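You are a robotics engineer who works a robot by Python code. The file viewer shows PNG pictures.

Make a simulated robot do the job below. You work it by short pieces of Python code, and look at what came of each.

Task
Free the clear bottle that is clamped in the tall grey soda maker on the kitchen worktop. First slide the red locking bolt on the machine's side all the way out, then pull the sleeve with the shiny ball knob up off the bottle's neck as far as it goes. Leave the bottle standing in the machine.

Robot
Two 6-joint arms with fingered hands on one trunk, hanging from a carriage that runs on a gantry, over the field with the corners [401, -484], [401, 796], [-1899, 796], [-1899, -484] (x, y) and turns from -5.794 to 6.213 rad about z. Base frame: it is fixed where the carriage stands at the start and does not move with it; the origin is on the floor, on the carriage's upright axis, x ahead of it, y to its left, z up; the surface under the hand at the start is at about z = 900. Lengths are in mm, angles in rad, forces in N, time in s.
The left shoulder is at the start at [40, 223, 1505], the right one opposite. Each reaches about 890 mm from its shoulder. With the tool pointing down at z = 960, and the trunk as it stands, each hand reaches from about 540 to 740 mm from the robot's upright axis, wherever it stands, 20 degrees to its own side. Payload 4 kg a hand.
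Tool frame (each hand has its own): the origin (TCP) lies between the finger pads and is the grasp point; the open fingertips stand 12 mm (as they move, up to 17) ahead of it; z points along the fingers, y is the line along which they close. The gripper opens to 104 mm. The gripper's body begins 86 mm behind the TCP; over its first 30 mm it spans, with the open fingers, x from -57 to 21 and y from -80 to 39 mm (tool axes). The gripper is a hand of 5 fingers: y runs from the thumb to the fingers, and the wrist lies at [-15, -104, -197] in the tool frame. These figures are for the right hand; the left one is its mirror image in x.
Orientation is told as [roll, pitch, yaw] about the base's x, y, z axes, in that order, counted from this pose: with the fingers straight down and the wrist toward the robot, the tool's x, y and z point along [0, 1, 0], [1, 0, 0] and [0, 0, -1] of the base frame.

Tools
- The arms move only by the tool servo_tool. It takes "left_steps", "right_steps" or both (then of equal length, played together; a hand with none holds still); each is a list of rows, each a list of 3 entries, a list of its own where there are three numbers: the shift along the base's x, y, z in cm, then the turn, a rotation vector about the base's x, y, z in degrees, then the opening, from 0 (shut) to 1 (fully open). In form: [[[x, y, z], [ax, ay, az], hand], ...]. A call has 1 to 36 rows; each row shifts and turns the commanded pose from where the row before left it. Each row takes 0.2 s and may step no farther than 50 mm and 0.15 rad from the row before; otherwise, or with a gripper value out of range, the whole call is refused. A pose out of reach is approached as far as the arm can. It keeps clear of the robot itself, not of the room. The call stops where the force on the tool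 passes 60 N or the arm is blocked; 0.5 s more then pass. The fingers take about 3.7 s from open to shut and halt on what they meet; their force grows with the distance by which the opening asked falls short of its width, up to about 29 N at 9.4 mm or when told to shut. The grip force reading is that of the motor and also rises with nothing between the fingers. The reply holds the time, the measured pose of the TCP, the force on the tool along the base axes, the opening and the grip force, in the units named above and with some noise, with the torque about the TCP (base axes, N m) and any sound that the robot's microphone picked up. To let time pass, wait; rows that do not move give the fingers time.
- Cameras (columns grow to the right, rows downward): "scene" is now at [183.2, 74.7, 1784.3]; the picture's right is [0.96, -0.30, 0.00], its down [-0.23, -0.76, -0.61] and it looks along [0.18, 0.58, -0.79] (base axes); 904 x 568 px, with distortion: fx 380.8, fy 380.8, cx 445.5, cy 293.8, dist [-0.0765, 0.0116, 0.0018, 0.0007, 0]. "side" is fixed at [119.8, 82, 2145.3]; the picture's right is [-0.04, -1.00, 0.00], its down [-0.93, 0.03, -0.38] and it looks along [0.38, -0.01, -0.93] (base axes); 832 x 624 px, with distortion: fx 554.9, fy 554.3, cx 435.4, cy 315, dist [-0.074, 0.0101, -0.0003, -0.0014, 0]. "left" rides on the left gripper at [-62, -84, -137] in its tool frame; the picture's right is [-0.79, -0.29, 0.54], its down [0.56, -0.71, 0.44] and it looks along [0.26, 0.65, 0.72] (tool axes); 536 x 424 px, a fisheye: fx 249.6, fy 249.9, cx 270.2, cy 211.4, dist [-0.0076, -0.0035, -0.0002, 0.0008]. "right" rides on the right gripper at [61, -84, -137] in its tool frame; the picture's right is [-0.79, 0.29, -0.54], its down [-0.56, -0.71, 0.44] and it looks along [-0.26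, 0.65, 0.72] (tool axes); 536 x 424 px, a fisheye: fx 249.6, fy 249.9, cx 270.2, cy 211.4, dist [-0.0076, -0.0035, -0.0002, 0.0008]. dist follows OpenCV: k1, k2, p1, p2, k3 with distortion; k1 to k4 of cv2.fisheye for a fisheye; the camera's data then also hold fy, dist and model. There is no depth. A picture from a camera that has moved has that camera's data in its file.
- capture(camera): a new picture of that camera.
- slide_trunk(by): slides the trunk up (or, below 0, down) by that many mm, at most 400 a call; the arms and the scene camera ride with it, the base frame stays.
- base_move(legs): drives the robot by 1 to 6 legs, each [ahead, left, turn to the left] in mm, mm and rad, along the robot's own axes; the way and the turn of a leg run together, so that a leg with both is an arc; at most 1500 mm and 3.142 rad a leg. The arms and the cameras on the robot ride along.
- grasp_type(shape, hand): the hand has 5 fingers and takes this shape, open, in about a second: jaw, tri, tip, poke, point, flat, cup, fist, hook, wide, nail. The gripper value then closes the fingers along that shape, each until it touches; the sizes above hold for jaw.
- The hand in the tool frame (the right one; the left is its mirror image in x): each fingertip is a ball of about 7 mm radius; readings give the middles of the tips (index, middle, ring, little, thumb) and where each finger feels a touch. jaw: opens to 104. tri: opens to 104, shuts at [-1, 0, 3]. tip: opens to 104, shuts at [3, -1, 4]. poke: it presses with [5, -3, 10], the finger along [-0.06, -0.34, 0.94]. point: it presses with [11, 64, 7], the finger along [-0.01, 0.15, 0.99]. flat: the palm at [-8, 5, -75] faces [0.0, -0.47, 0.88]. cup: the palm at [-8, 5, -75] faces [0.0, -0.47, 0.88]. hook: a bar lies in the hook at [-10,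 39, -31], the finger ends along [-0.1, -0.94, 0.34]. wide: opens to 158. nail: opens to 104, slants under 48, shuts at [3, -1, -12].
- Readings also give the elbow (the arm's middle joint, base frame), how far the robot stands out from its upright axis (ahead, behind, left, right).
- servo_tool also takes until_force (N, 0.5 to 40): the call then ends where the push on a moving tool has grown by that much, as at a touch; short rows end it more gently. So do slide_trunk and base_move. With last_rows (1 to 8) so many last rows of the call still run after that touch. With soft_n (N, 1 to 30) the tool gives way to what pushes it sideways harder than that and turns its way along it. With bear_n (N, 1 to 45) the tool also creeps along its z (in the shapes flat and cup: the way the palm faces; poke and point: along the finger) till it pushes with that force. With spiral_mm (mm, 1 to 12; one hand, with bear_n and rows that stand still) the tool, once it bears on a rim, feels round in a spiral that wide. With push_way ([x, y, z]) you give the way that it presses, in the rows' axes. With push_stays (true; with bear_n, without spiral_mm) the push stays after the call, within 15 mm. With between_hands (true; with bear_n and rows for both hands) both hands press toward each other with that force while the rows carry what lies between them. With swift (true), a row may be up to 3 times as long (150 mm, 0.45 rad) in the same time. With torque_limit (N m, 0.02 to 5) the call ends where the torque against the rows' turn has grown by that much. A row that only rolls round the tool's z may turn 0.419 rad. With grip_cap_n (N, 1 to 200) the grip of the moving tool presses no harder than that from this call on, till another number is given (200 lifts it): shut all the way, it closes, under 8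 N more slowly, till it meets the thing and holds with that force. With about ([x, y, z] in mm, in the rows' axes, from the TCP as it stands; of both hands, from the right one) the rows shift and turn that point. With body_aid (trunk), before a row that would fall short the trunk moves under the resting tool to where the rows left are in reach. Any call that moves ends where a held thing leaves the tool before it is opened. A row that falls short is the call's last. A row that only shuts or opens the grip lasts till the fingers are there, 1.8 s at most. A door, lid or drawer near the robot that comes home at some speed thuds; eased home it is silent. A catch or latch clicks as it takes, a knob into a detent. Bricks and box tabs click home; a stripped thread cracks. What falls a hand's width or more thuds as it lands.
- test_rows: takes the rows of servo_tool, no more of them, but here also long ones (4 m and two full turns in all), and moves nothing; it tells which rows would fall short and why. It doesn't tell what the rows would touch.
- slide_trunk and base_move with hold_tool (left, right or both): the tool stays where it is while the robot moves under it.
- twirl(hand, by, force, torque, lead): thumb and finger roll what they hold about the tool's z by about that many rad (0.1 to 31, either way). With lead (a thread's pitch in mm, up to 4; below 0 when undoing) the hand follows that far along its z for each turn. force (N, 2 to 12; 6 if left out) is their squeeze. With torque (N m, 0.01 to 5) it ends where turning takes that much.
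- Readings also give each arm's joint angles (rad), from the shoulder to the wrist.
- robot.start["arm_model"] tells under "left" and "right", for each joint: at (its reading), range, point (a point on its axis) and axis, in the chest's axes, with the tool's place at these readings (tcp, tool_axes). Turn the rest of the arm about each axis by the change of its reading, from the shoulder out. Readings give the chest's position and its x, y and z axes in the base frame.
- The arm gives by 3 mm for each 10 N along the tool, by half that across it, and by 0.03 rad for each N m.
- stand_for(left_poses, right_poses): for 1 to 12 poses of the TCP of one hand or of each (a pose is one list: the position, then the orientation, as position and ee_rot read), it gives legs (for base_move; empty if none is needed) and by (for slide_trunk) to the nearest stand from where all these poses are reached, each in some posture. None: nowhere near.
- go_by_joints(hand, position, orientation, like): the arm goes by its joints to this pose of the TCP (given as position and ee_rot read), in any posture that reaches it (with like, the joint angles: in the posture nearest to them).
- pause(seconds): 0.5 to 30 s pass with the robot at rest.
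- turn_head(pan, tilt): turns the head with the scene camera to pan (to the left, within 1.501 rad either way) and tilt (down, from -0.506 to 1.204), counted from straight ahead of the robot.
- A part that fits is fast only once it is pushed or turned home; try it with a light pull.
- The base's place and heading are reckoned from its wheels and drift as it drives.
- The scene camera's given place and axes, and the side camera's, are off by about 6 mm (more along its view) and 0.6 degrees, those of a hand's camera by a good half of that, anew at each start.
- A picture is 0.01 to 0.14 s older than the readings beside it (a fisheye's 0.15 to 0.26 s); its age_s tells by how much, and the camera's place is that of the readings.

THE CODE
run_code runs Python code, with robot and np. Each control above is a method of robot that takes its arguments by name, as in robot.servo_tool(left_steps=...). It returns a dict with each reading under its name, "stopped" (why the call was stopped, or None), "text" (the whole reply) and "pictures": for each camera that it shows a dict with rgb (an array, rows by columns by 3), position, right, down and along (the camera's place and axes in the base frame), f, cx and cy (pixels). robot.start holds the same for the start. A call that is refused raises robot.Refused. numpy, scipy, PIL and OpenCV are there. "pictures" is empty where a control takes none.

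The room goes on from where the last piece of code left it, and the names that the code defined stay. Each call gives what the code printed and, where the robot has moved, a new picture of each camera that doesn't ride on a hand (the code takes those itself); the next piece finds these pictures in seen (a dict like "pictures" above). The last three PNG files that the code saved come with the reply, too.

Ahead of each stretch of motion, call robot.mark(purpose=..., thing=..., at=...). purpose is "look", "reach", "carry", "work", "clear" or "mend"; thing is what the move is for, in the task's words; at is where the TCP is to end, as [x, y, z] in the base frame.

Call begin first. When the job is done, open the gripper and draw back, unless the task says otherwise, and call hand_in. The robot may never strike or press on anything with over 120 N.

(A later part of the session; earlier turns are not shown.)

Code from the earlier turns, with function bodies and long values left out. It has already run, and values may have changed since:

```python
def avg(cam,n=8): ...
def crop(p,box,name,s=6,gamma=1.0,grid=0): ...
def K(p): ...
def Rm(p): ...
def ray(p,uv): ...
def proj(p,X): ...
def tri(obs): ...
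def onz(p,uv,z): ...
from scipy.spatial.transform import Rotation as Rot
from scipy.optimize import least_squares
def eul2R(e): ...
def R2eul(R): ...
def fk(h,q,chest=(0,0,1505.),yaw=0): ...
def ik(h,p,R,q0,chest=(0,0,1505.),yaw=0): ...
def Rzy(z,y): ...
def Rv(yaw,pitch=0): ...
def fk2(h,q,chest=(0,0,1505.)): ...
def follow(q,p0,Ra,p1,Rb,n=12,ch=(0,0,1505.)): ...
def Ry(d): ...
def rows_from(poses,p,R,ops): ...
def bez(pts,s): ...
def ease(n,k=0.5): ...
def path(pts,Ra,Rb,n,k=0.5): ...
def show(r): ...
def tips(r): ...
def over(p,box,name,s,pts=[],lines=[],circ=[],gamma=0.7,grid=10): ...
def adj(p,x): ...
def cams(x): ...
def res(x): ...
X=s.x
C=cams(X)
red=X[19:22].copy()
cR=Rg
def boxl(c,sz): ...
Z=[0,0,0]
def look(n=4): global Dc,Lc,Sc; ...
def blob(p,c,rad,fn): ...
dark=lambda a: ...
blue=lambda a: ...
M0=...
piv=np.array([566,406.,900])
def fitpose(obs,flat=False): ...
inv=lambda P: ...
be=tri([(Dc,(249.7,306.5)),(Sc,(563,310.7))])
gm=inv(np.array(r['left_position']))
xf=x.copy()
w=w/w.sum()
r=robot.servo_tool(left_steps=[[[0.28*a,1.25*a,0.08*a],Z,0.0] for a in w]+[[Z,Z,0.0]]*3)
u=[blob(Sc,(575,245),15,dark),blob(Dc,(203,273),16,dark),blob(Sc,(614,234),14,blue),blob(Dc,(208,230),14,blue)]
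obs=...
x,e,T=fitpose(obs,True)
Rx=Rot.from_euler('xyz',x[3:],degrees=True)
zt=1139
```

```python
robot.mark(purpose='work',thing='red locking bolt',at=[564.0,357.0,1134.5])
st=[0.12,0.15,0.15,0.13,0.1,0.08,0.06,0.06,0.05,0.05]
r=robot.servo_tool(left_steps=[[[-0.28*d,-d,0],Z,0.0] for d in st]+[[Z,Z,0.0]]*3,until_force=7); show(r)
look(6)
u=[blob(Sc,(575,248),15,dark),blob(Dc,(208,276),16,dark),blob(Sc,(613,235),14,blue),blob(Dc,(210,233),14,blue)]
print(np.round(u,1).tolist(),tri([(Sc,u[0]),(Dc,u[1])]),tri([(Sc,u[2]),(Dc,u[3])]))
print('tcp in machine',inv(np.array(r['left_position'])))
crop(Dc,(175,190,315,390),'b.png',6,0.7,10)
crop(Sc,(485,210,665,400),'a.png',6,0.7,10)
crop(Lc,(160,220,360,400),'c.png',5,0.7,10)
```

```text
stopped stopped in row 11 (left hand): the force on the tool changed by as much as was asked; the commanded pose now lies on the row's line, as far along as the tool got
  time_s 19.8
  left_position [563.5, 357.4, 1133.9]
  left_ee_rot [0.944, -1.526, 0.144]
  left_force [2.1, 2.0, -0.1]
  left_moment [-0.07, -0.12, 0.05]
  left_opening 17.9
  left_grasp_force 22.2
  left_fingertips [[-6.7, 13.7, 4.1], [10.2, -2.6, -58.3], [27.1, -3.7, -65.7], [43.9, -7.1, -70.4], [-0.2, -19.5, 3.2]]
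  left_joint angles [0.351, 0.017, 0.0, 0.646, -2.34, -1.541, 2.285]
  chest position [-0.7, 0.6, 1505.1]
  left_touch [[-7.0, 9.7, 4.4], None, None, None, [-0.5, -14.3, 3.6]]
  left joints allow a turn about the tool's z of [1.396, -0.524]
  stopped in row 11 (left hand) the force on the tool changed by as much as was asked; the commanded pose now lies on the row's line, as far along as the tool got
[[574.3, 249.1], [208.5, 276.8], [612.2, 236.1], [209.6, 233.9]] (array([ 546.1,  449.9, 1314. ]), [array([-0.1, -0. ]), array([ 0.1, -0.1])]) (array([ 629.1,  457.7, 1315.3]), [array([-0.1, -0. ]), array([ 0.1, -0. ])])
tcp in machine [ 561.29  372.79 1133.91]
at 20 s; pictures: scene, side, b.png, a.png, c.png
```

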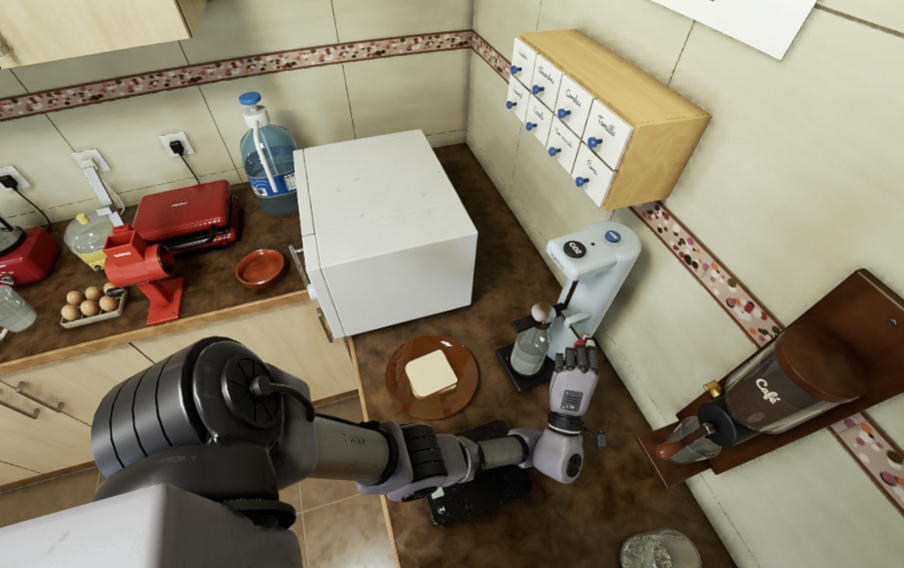

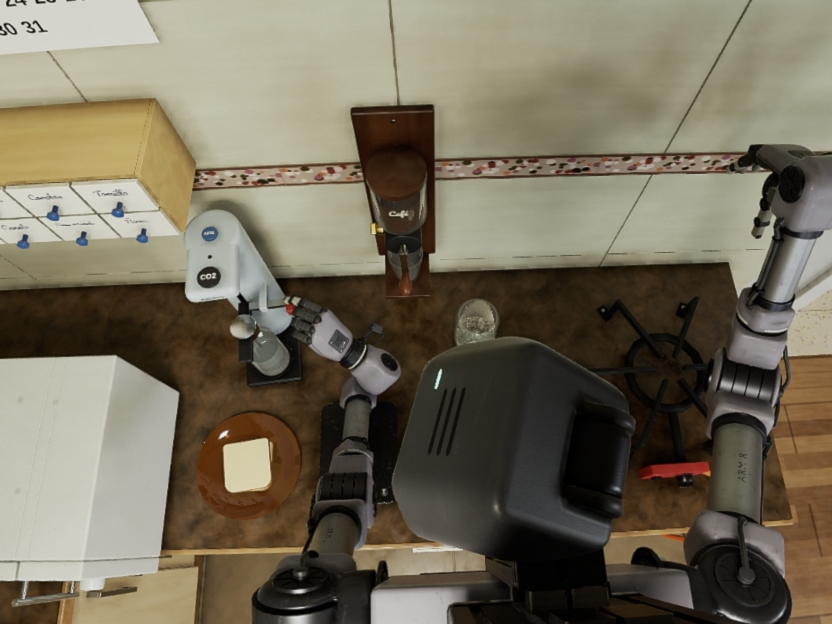

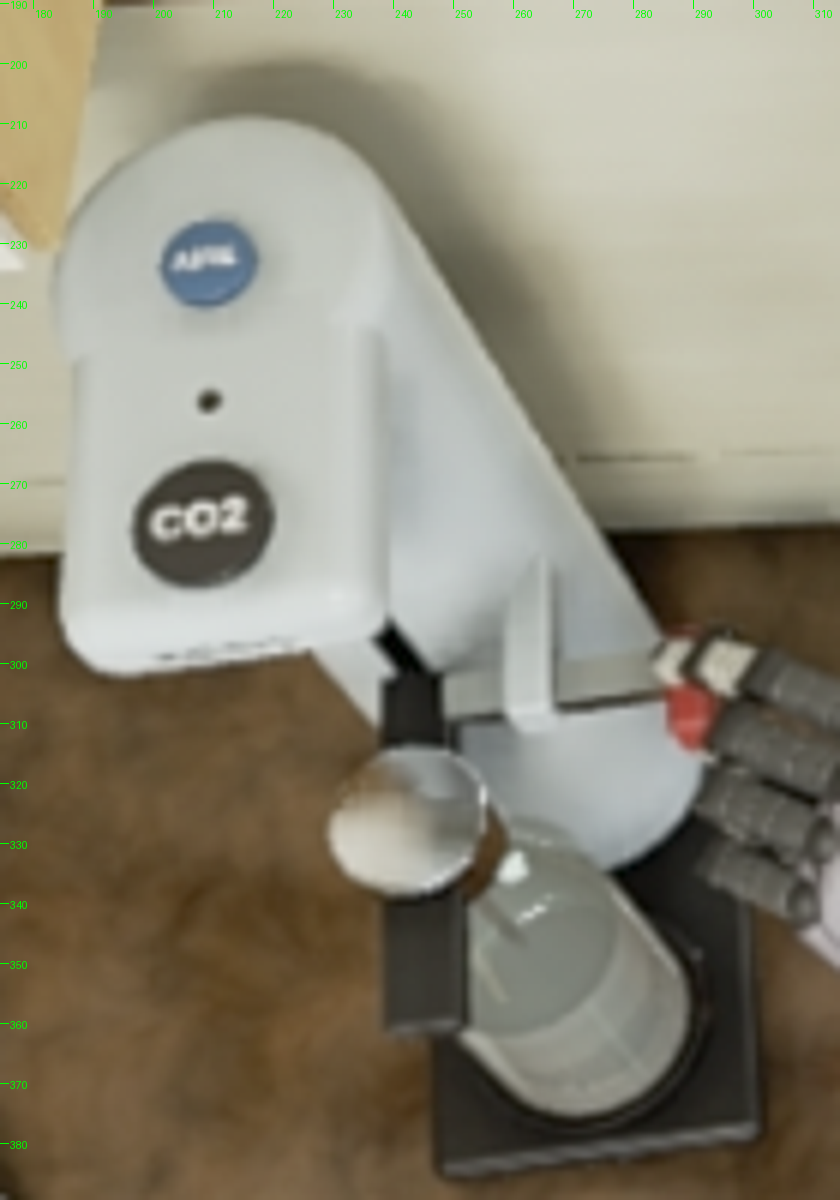

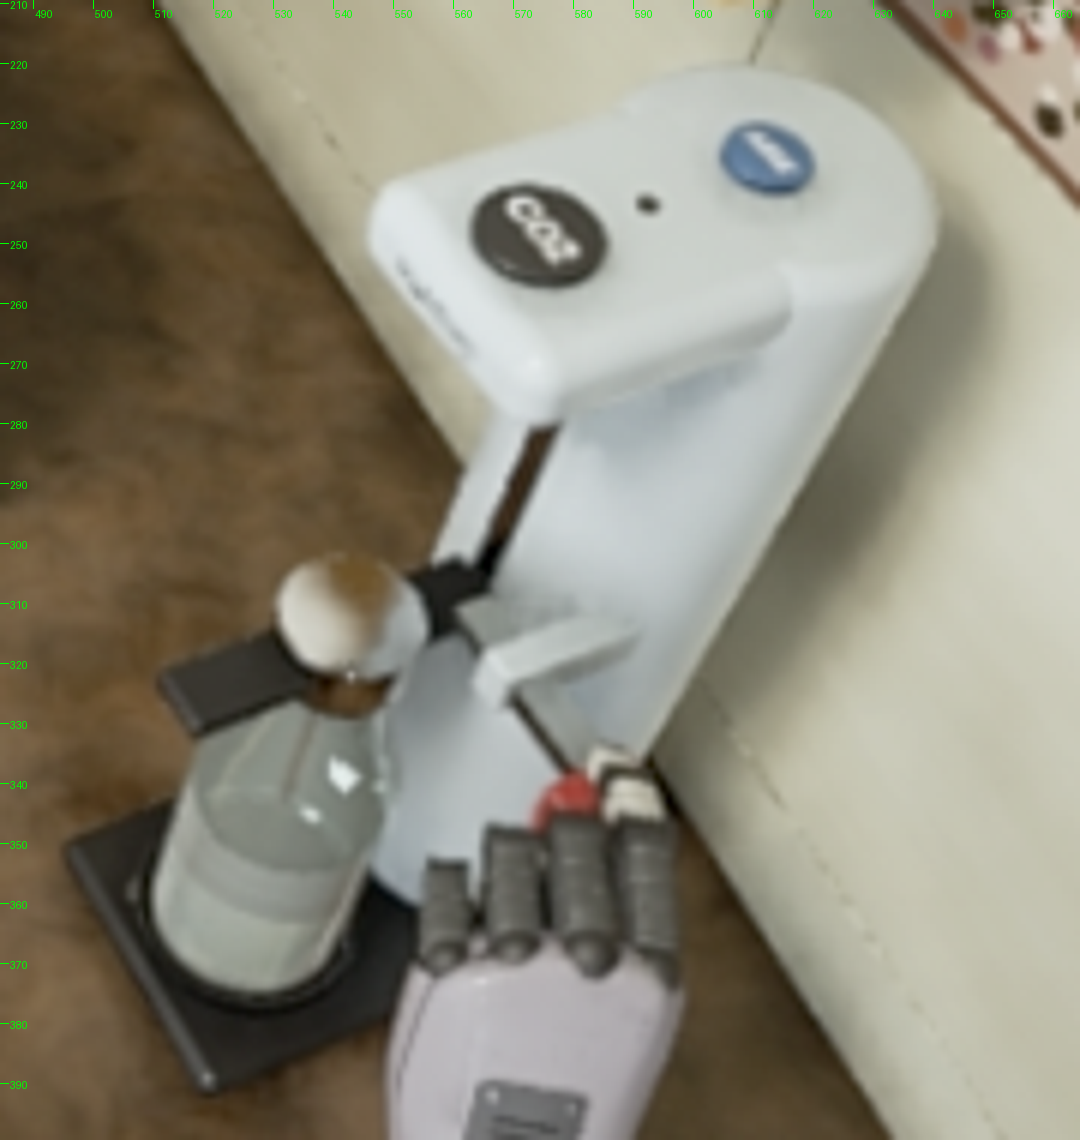

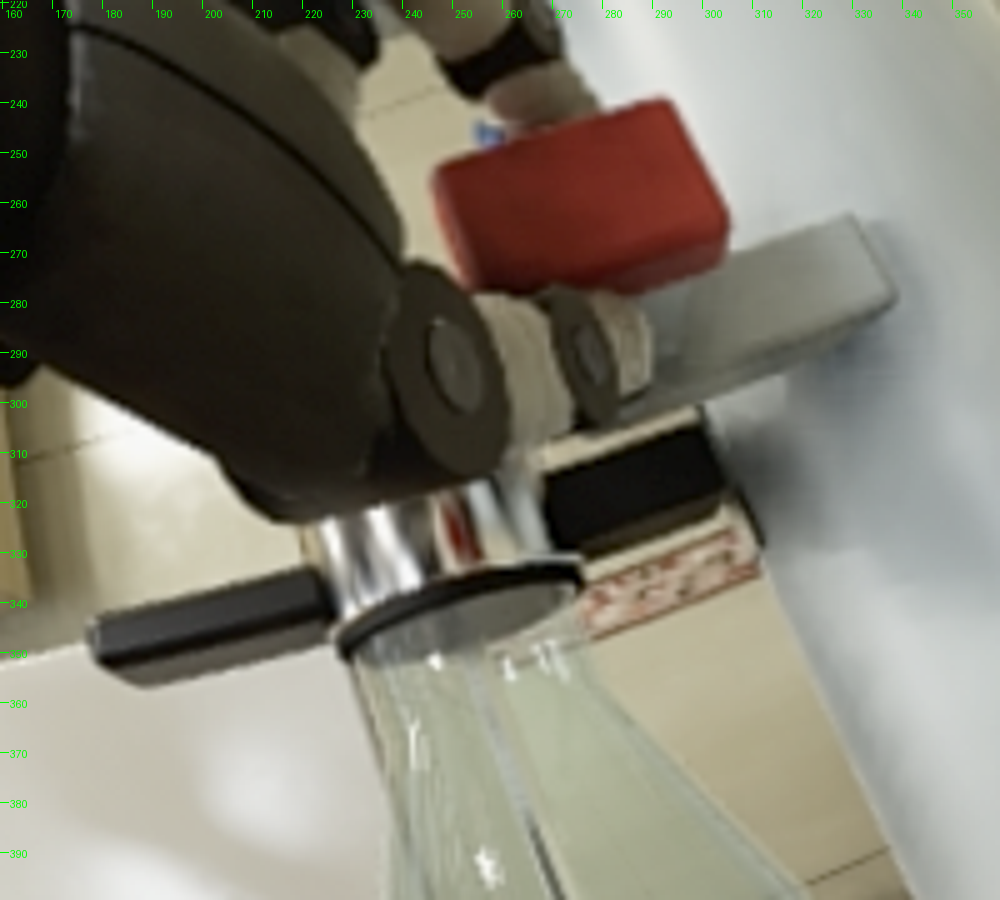

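```python
print('bar end now',inv(onz(Dc,(248.3,309),zt)),inv(onz(Sc,(560.7,310.7),zt)))
xm=x.copy()
W=lambda P:T(xm,np.array(P,float))
tabL=[np.array([W(a) for a in l]) for l in boxl([487.5,466.6,1117.3],[46,24.4,9])]
over(Lc,(160,220,360,400),'c.png',5,lines=tabL+[np.array([W(a) for a in l]) for l in boxl(red+[0,-35.5,0],X[22:25])])
Rt=Rv(50,5)
gt=W([480,466.6,1117.8])-Rt@np.array([-3,-2.3,3.7])
pm=np.array(r['left_position'])
poses=path([pm,pm+[-55,-18,0],gt-75*Rt[:,2]-[0,0,6],gt],cR,Rt,14,0.7)
q=np.array(r['left_joint angles']);bc=W([533,467,1100])
for pp,RR in poses:
    q,e=ik('left',pp,RR,q);d=fk2('left',q)
    print(pp.round(),q,round(e,1),d['fore_end'],'to bottle axis',np.hypot(*(pp-bc)[:2]).round())
rows=[[Z,Z,0.4]]+rows_from(poses,pm,cR,[0.4]*9+[0.38,0.36,0.34,0.32,0.30])
print(robot.test_rows(left_steps=rows+[[[0,0,4],Z,0.3]]*4)['text'])
```

```text
bar end now [ 565.9   453.63 1139.02] [ 566.32  452.78 1139.02]
[ 558.  356. 1134.] [ 0.32  0.02  0.    0.7  -2.35 -1.52  2.27] 0.0 [422. 234. 998.] to bottle axis 98.0
[ 549.  354. 1134.] [ 0.27  0.02  0.    0.76 -2.35 -1.5   2.26] 0.0 [413. 233. 998.] to bottle axis 97.0
[ 538.  353. 1133.] [ 0.22  0.02  0.    0.84 -2.35 -1.47  2.26] 0.0 [399. 233. 998.] to bottle axis 96.0
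[ 523.  354. 1132.] [ 0.16  0.02  0.    0.92 -2.35 -1.44  2.26] 0.0 [383. 235. 998.] to bottle axis 94.0
[ 508.  357. 1131.] [ 0.1   0.03  0.    0.99 -2.34 -1.42  2.26] 0.0 [365. 240. 998.] to bottle axis 93.0
[ 492.  363. 1129.] [ 0.04  0.05  0.    1.06 -2.33 -1.39  2.27] 0.0 [347. 248. 997.] to bottle axis 92.0
[ 478.  372. 1127.] [-0.01  0.07  0.    1.12 -2.32 -1.37  2.29] 0.0 [329. 258. 997.] to bottle axis 91.0
[ 466.  382. 1125.] [-0.05  0.1   0.    1.16 -2.3  -1.35  2.32] 0.0 [314. 271. 996.] to bottle axis 90.0
[ 458.  394. 1124.] [-0.08  0.13  0.    1.18 -2.28 -1.33  2.34] 0.0 [303. 285. 996.] to bottle axis 87.0
[ 455.  406. 1122.] [-0.1   0.16  0.    1.19 -2.26 -1.32  2.37] 0.0 [297. 299. 997.] to bottle axis 83.0
[ 456.  418. 1121.] [-0.1   0.19  0.    1.19 -2.24 -1.3   2.39] 0.0 [295. 313. 997.] to bottle axis 77.0
[ 460.  428. 1121.] [-0.1   0.21  0.    1.18 -2.22 -1.29  2.42] 0.0 [296. 325. 998.] to bottle axis 69.0
[ 465.  437. 1120.] [-0.09  0.23  0.    1.16 -2.22 -1.28  2.43] 0.0 [299. 335. 999.] to bottle axis 63.0
[ 469.  442. 1120.] [-0.08  0.24  0.    1.15 -2.21 -1.27  2.45] 0.0 [ 302.  341. 1000.] to bottle axis 58.0
every row is in reach
left fingertips at the last pose, as now bent (base frame): [[478.0, 441.0, 1295.0], [424.0, 403.0, 1284.0], [407.0, 409.0, 1283.0], [391.0, 414.0, 1280.0], [470.0, 442.0, 1262.0]]
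at 20 s; pictures: scene, side, c.png
```

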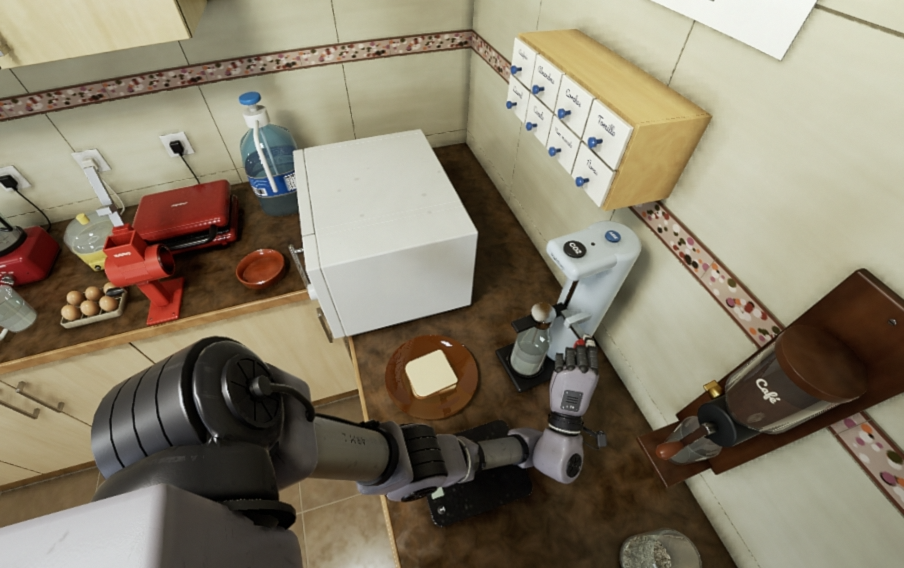

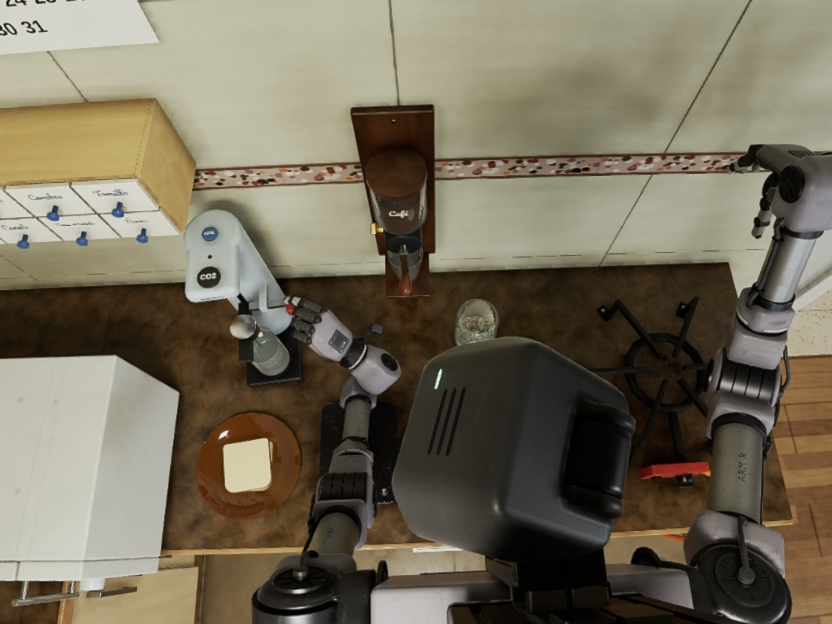

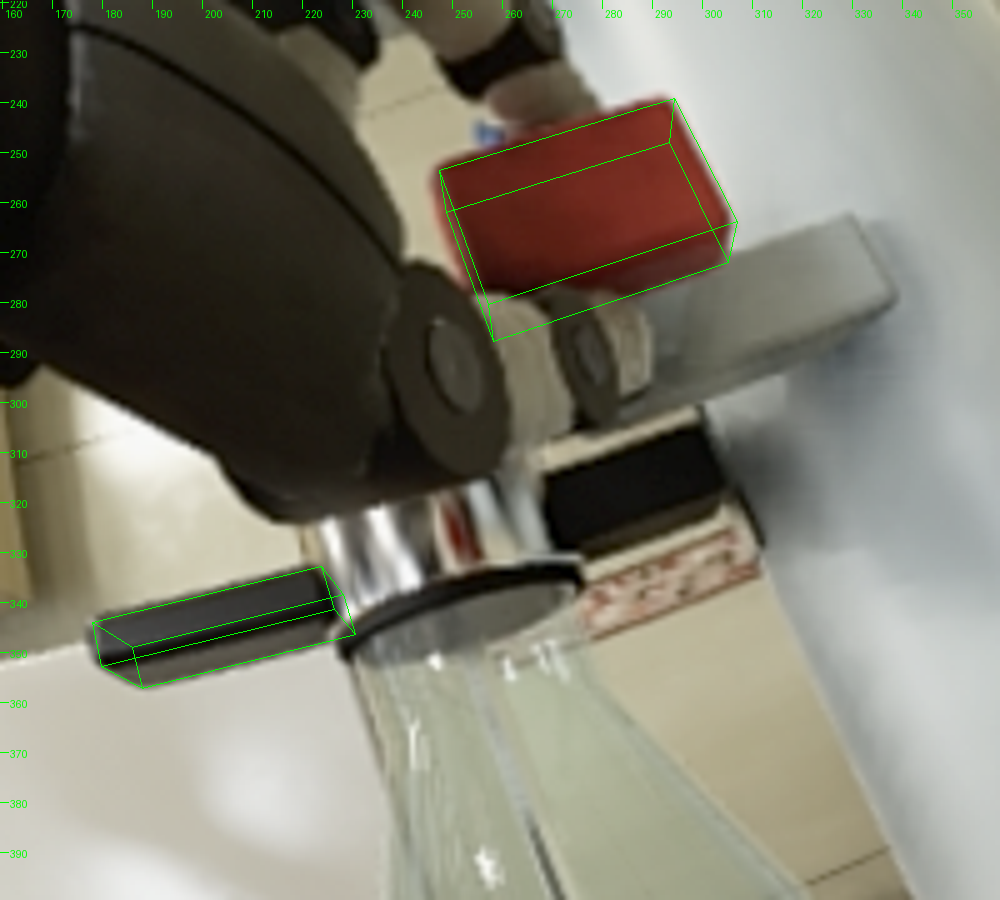

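```python
robot.mark(purpose='clear',thing='red locking bolt',at=[float(v) for v in pm])
r=robot.servo_tool(left_steps=[[Z,Z,0.4]]); show(r)
pm=np.array(r['left_position']);Rmz=eul2R(r['left_ee_rot'])
assert r['left_opening']>32
poses=path([pm,pm+[-55,-18,0],gt-75*Rt[:,2]-[0,0,6],gt],Rmz,Rt,13,0.7)
rows=rows_from(poses,pm,Rmz,[0.4]*8+[0.38,0.36,0.34,0.32,0.30])
robot.mark(purpose='reach',thing='sleeve',at=[float(v) for v in gt])
r=robot.servo_tool(left_steps=rows); show(r); cR=Rt
print(gt,[inv(t) for t in tips(r)[[0,4]]])
look(4)
over(Lc,(190,190,400,380),'c.png',5,lines=tabL+[np.array([W(a) for a in l]) for l in boxl(red+[0,-35.5,0],X[22:25])])
crop(Dc,(200,270,330,400),'b.png',7,0.7,10)
crop(Sc,(480,280,610,400),'a.png',7,0.7,10)
```

```text
stopped None
  time_s 21.4
  left_position [564.2, 356.2, 1135.4]
  left_ee_rot [1.01, -1.523, 0.073]
  left_force [0.9, 0.1, 0.5]
  left_moment [0.02, 0.01, -0.01]
  left_opening 43.0
  left_grasp_force 0.0
  left_fingertips [[-8.3, 26.8, 4.6], [10.1, -3.6, -47.1], [25.9, -6.9, -56.0], [42.2, -8.8, -61.6], [0.5, -29.0, 2.7]]
  left_joint angles [0.347, 0.016, 0.0, 0.653, -2.346, -1.538, 2.279]
  chest position [-0.8, 0.5, 1505.1]
  left_mean force [0.58, 0.64, -0.65]
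  right_mean force [-0.08, -0.09, -0.22]
  left joints allow a turn about the tool's z of [1.396, -0.524]
stopped None
  time_s 24.5
  left_position [467.9, 442.7, 1119.5]
  left_ee_rot [0.05, -1.484, 0.826]
  left_force [-0.6, 0.1, -0.1]
  left_moment [-0.01, -0.01, 0.01]
  left_opening 32.1
  left_grasp_force 0.1
  left_fingertips [[-7.5, 21.2, 4.2], [10.0, -3.9, -46.6], [25.8, -8.1, -55.0], [41.7, -10.4, -60.2], [0.1, -23.0, 3.1]]
  left_joint angles [-0.077, 0.241, 0.0, 1.147, -2.21, -1.272, 2.443]
  chest position [-0.8, 0.5, 1505.1]
  left joints allow a turn about the tool's z of [1.571, -0.873]
[ 468.91  442.08 1120.4 ] [array([ 484.08,  465.84, 1140.24]), array([ 475.11,  467.93, 1096.33])]
at 24 s; pictures: scene, side, c.png, b.png, a.png
```

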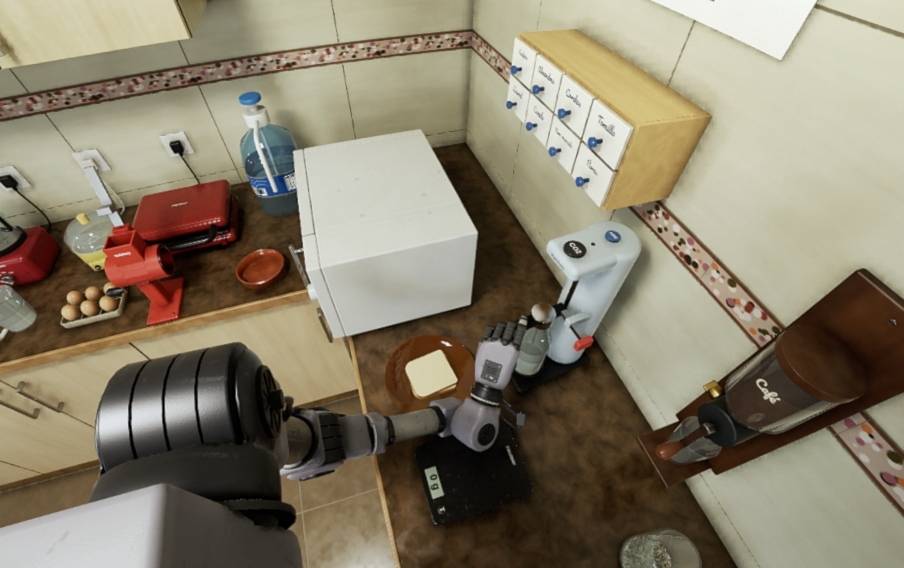

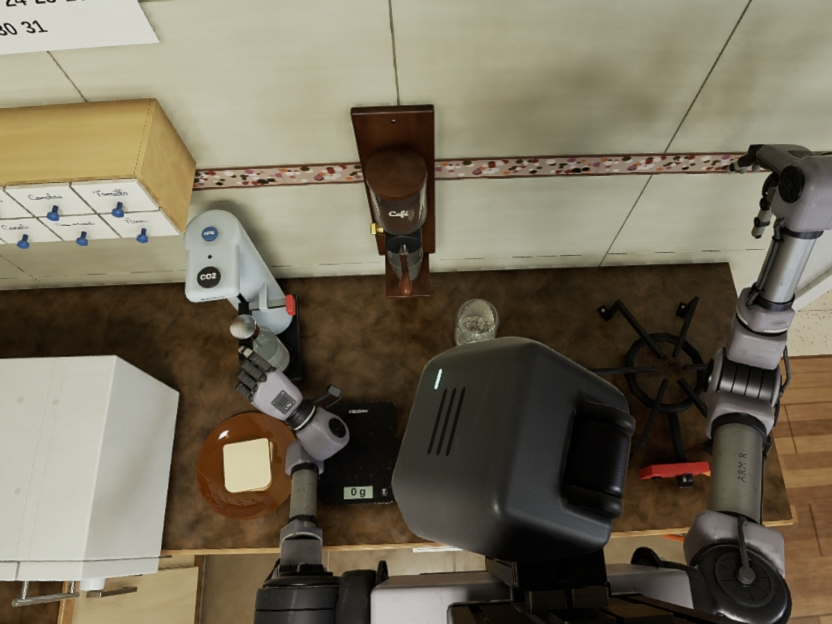

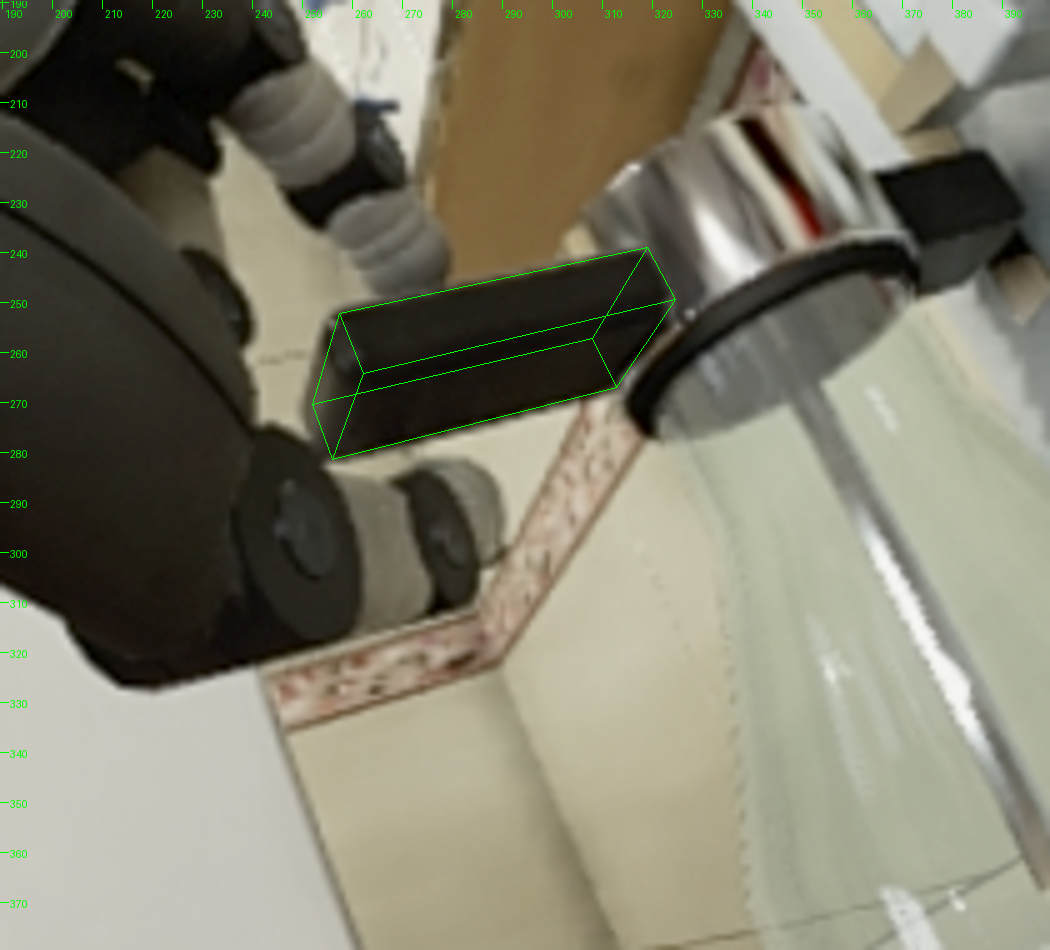

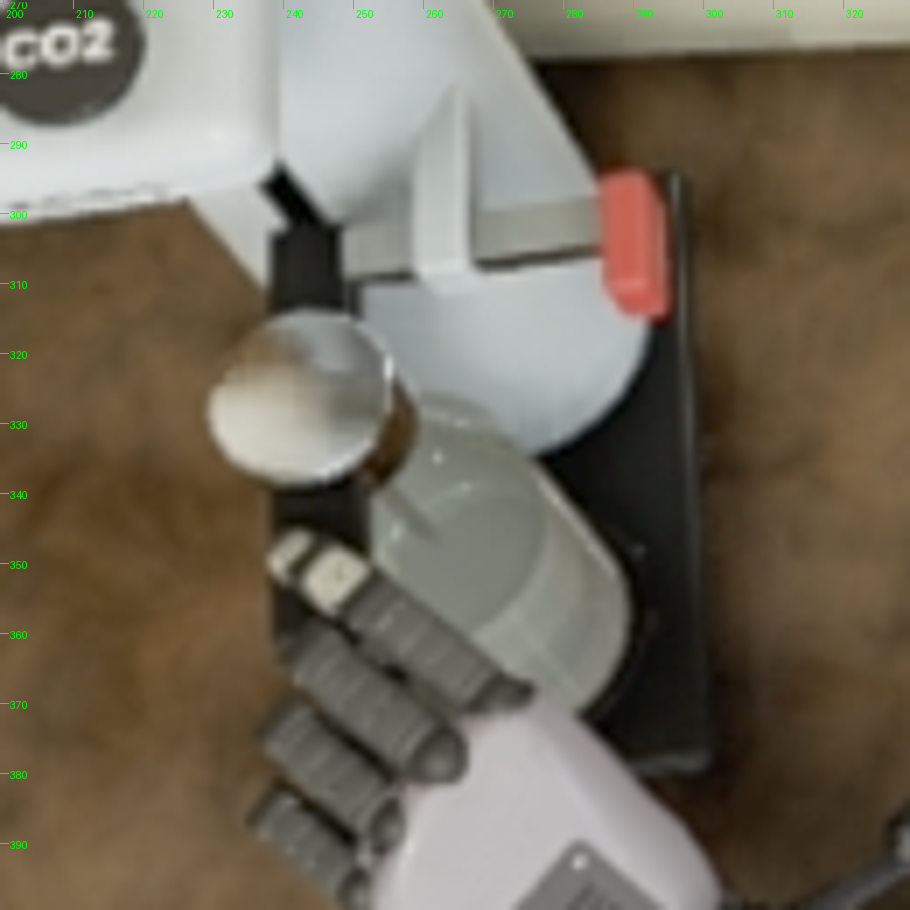

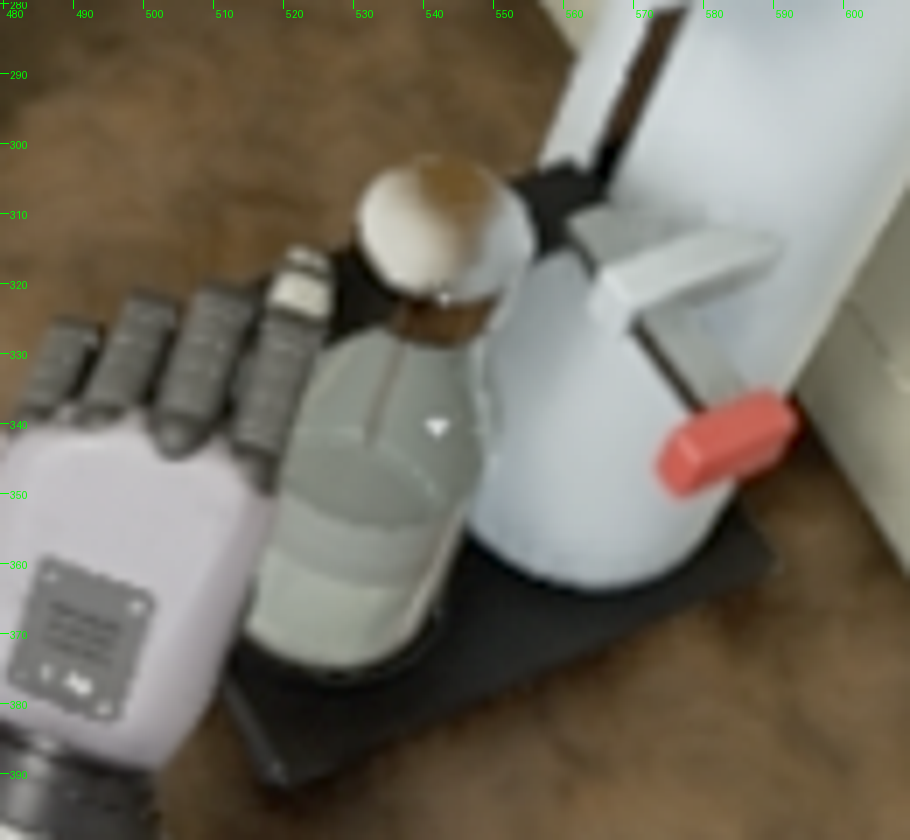

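```python
r=robot.servo_tool(left_steps=[[Z,Z,0.0]],grip_cap_n=15); show(r)
assert 4<r['left_opening']<14
z0=r['left_position'][2]
robot.mark(purpose='work',thing='sleeve',at=[float(gt[0]),float(gt[1]),float(z0+100)])
st=[0.15,0.25,0.35]+[0.45]*8
r=robot.servo_tool(left_steps=[[[0,0,d],Z,0.0] for d in st],until_force=9); show(r)
look(4)
dz=r['left_position'][2]-z0;print(dz)
u=[blob(Dc,(208,276),16,dark),blob(Dc,(210,233),14,blue)];print(u)
over(Lc,(190,170,450,424),'c.png',4,lines=[l+[0,0,dz] for l in tabL])
crop(Dc,(175,190,315,400),'b.png',5,0.7,10)
crop(Sc,(480,210,665,400),'a.png',5,0.7,10)
```

```text
stopped None
  time_s 26.4
  left_position [468.6, 442.6, 1119.8]
  left_ee_rot [0.012, -1.485, 0.866]
  left_force [0.1, -0.2, 2.5]
  left_moment [-0.01, -0.12, -0.02]
  left_opening 6.8
  left_grasp_force 15.6
  left_fingertips [[-6.5, 9.1, 4.5], [9.9, -4.4, -52.7], [26.2, -7.3, -61.2], [42.4, -10.1, -65.7], [0.8, -12.8, 2.9]]
  left_joint angles [-0.075, 0.241, 0.0, 1.147, -2.21, -1.274, 2.445]
  chest position [-0.7, 0.5, 1505.1]
  left_mean force [0.11, 0.1, 0.7]
  left_touch [[-6.4, 4.9, 4.6], None, None, None, [0.2, -8.5, 2.0]]
  right_mean force [0.14, 0.02, -0.27]
  left joints allow a turn about the tool's z of [1.571, -0.873]
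stopped None
  time_s 28.9
  left_position [467.6, 442.4, 1162.9]
  left_ee_rot [0.027, -1.481, 0.852]
  left_force [0.7, 2.8, -4.0]
  left_moment [-0.09, -0.03, 0.03]
  left_opening 7.9
  left_grasp_force 15.0
  left_fingertips [[-6.5, 7.3, 4.6], [10.0, -1.9, -58.9], [26.3, -5.5, -64.7], [42.9, -7.1, -71.7], [0.5, -14.9, 3.4]]
  left_joint angles [-0.12, 0.265, 0.0, 1.328, -2.14, -1.197, 2.321]
  chest position [-0.8, 0.6, 1505.1]
  left_touch [[-5.5, 1.5, 4.3], None, None, None, [-0.7, -9.7, 2.4]]
  left joints allow a turn about the tool's z of [1.396, -1.047]
43.100000000000136
[(208.5105648986632, 276.8124191461837), (209.57354925775977, 233.88933873144398)]
at 29 s; pictures: scene, side, c.png, b.png, a.png
```

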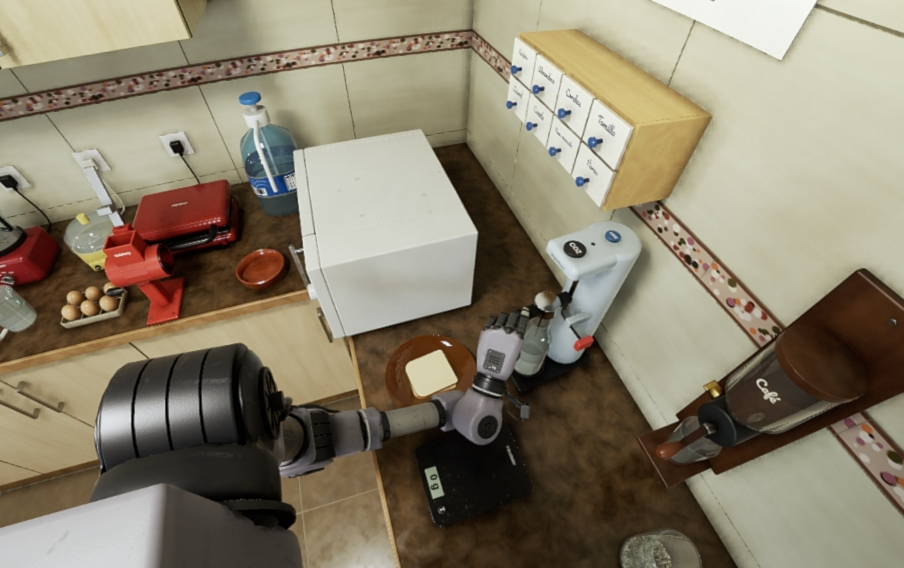

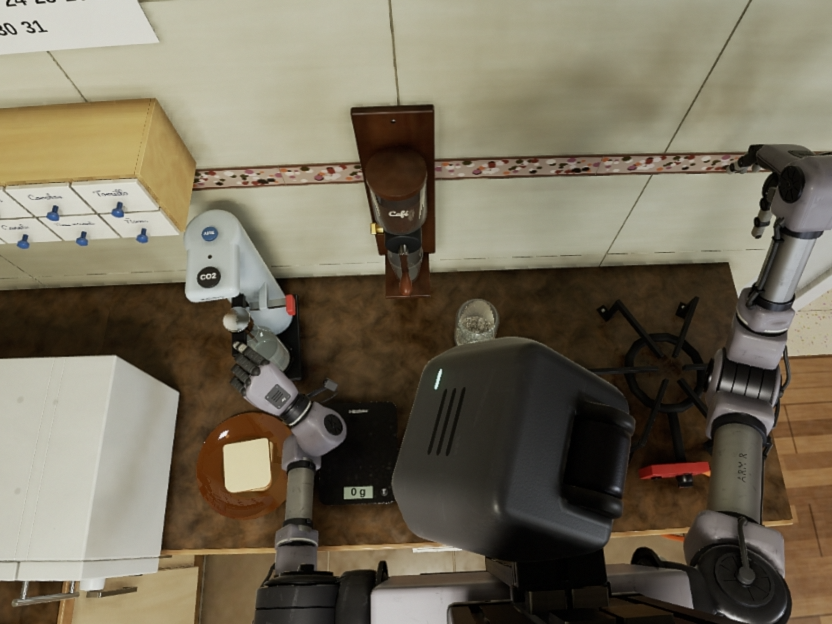

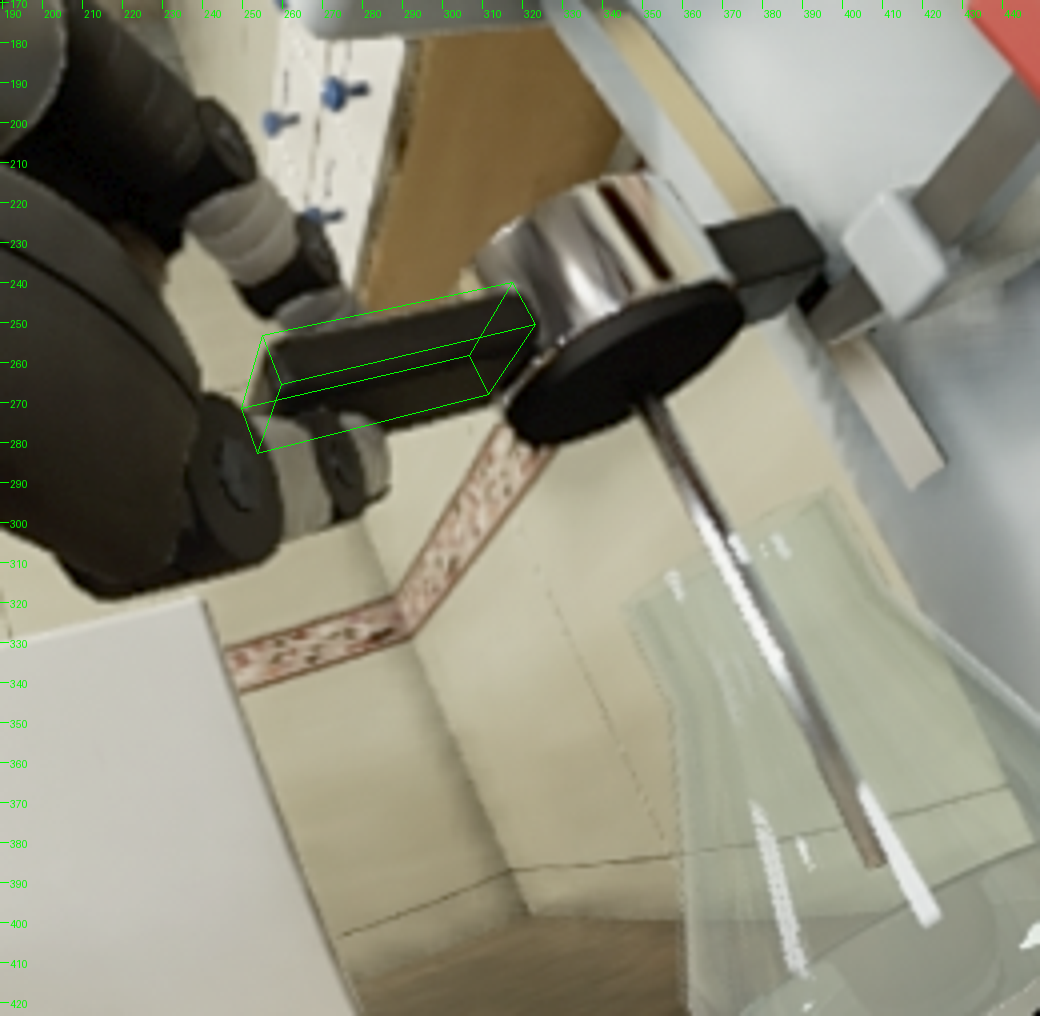

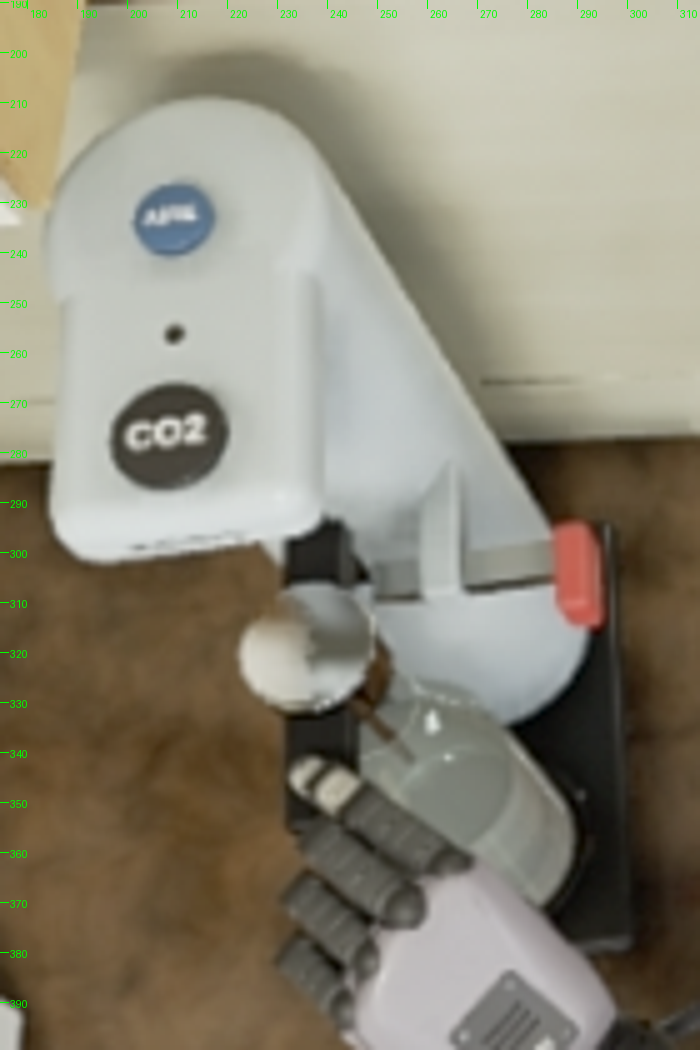

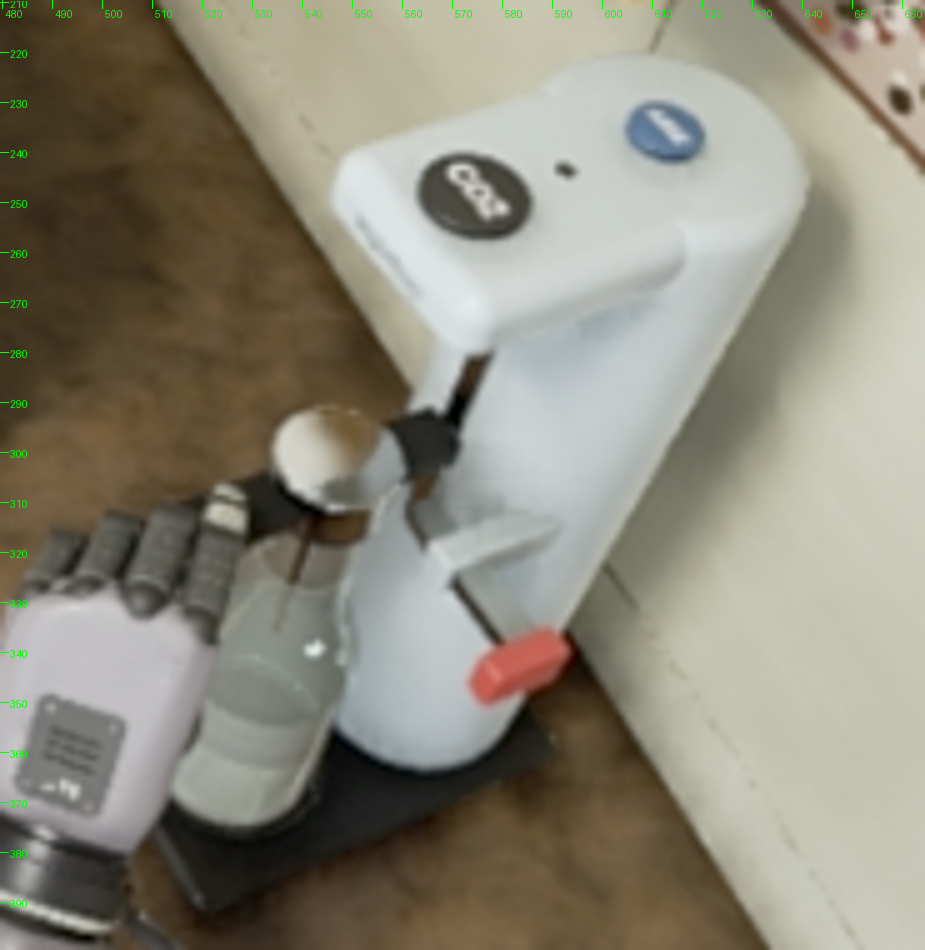

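```python
def onaxis(p,uv,P):
    o,d=ray(p,uv);t=((P[:2]-o[:2])@d[:2])/(d[:2]@d[:2]);Q=o+t*d;return Q[2].round(1),np.linalg.norm(Q[:2]-P[:2]).round(1)
print('tube top',onaxis(Lc,(351,270),bc),'end',onaxis(Lc,(408,385),bc),'bottle mouth',onaxis(Lc,(371,307),bc))
rl=W([590,467,1100])
print('rail bottom',onaxis(Lc,(421,289),rl))
crop(Lc,(0,0,536,424),'c.png',2,0.8,50)
```

```text
tube top (np.float64(1140.6), np.float64(0.1)) end (np.float64(1044.1), np.float64(1.0)) bottle mouth (np.float64(1108.9), np.float64(0.1))
rail bottom (np.float64(1102.2), np.float64(0.1))
at 29 s; pictures: c.png
```

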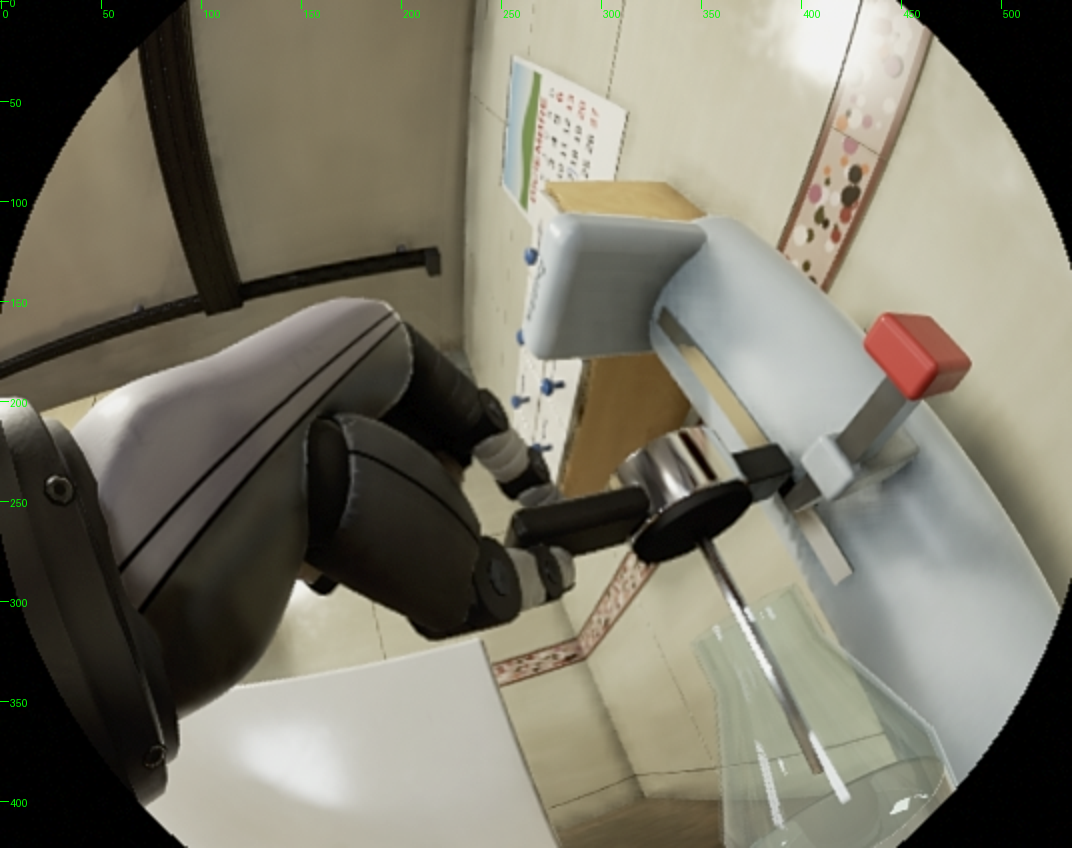

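```python
print('rail top',onaxis(Lc,(331,155),rl))
robot.mark(purpose='work',thing='sleeve',at=[468.0,442.5,float(z0+120)])
st=[0.3]+[0.42]*13+[0.3]+[0.18]*21
r=robot.servo_tool(left_steps=[[[0,0.02 if i<4 else 0,d],Z,0.0] for i,d in enumerate(st)],until_force=4); show(r)
look(4)
dz=r['left_position'][2]-z0;print(dz)
u=[blob(Dc,(208,276),14,dark),blob(Dc,(210,233),14,blue)];print(u)
over(Lc,(0,0,536,424),'c.png',2,lines=[l+[0,0,dz] for l in tabL],grid=50)
crop(Dc,(175,190,315,400),'b.png',5,0.7,10)
crop(Sc,(480,210,665,400),'a.png',5,0.7,10)
```

```text
rail top (np.float64(1272.4), np.float64(2.4))
stopped stopped in row 31 (left hand): the force on the tool changed by as much as was asked; the commanded pose now lies on the row's line, as far along as the tool got
  time_s 35.6
  left_position [468.6, 443.2, 1247.9]
  left_ee_rot [0.022, -1.482, 0.857]
  left_force [0.7, 0.4, -3.3]
  left_moment [-0.05, -0.08, -0.02]
  left_opening 7.2
  left_grasp_force 15.2
  left_fingertips [[-6.4, 5.9, 3.6], [10.0, -1.9, -58.9], [26.3, -5.5, -64.7], [42.9, -7.1, -71.7], [0.5, -14.9, 3.4]]
  left_joint angles [-0.162, 0.323, 0.0, 1.623, -1.976, -1.082, 2.072]
  chest position [-0.9, 0.4, 1505.1]
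  left_touch [[-6.3, 2.1, 4.6], None, None, None, [0.1, -10.1, 1.9]]
  left joints allow a turn about the tool's z of [1.222, -1.745]
  stopped in row 31 (left hand) the force on the tool changed by as much as was asked; the commanded pose now lies on the row's line, as far along as the tool got
128.10000000000014
[(208.5144458818456, 276.8124191461837), (209.59811827956986, 233.89784946236557)]
at 36 s; pictures: scene, side, c.png, b.png, a.png
```

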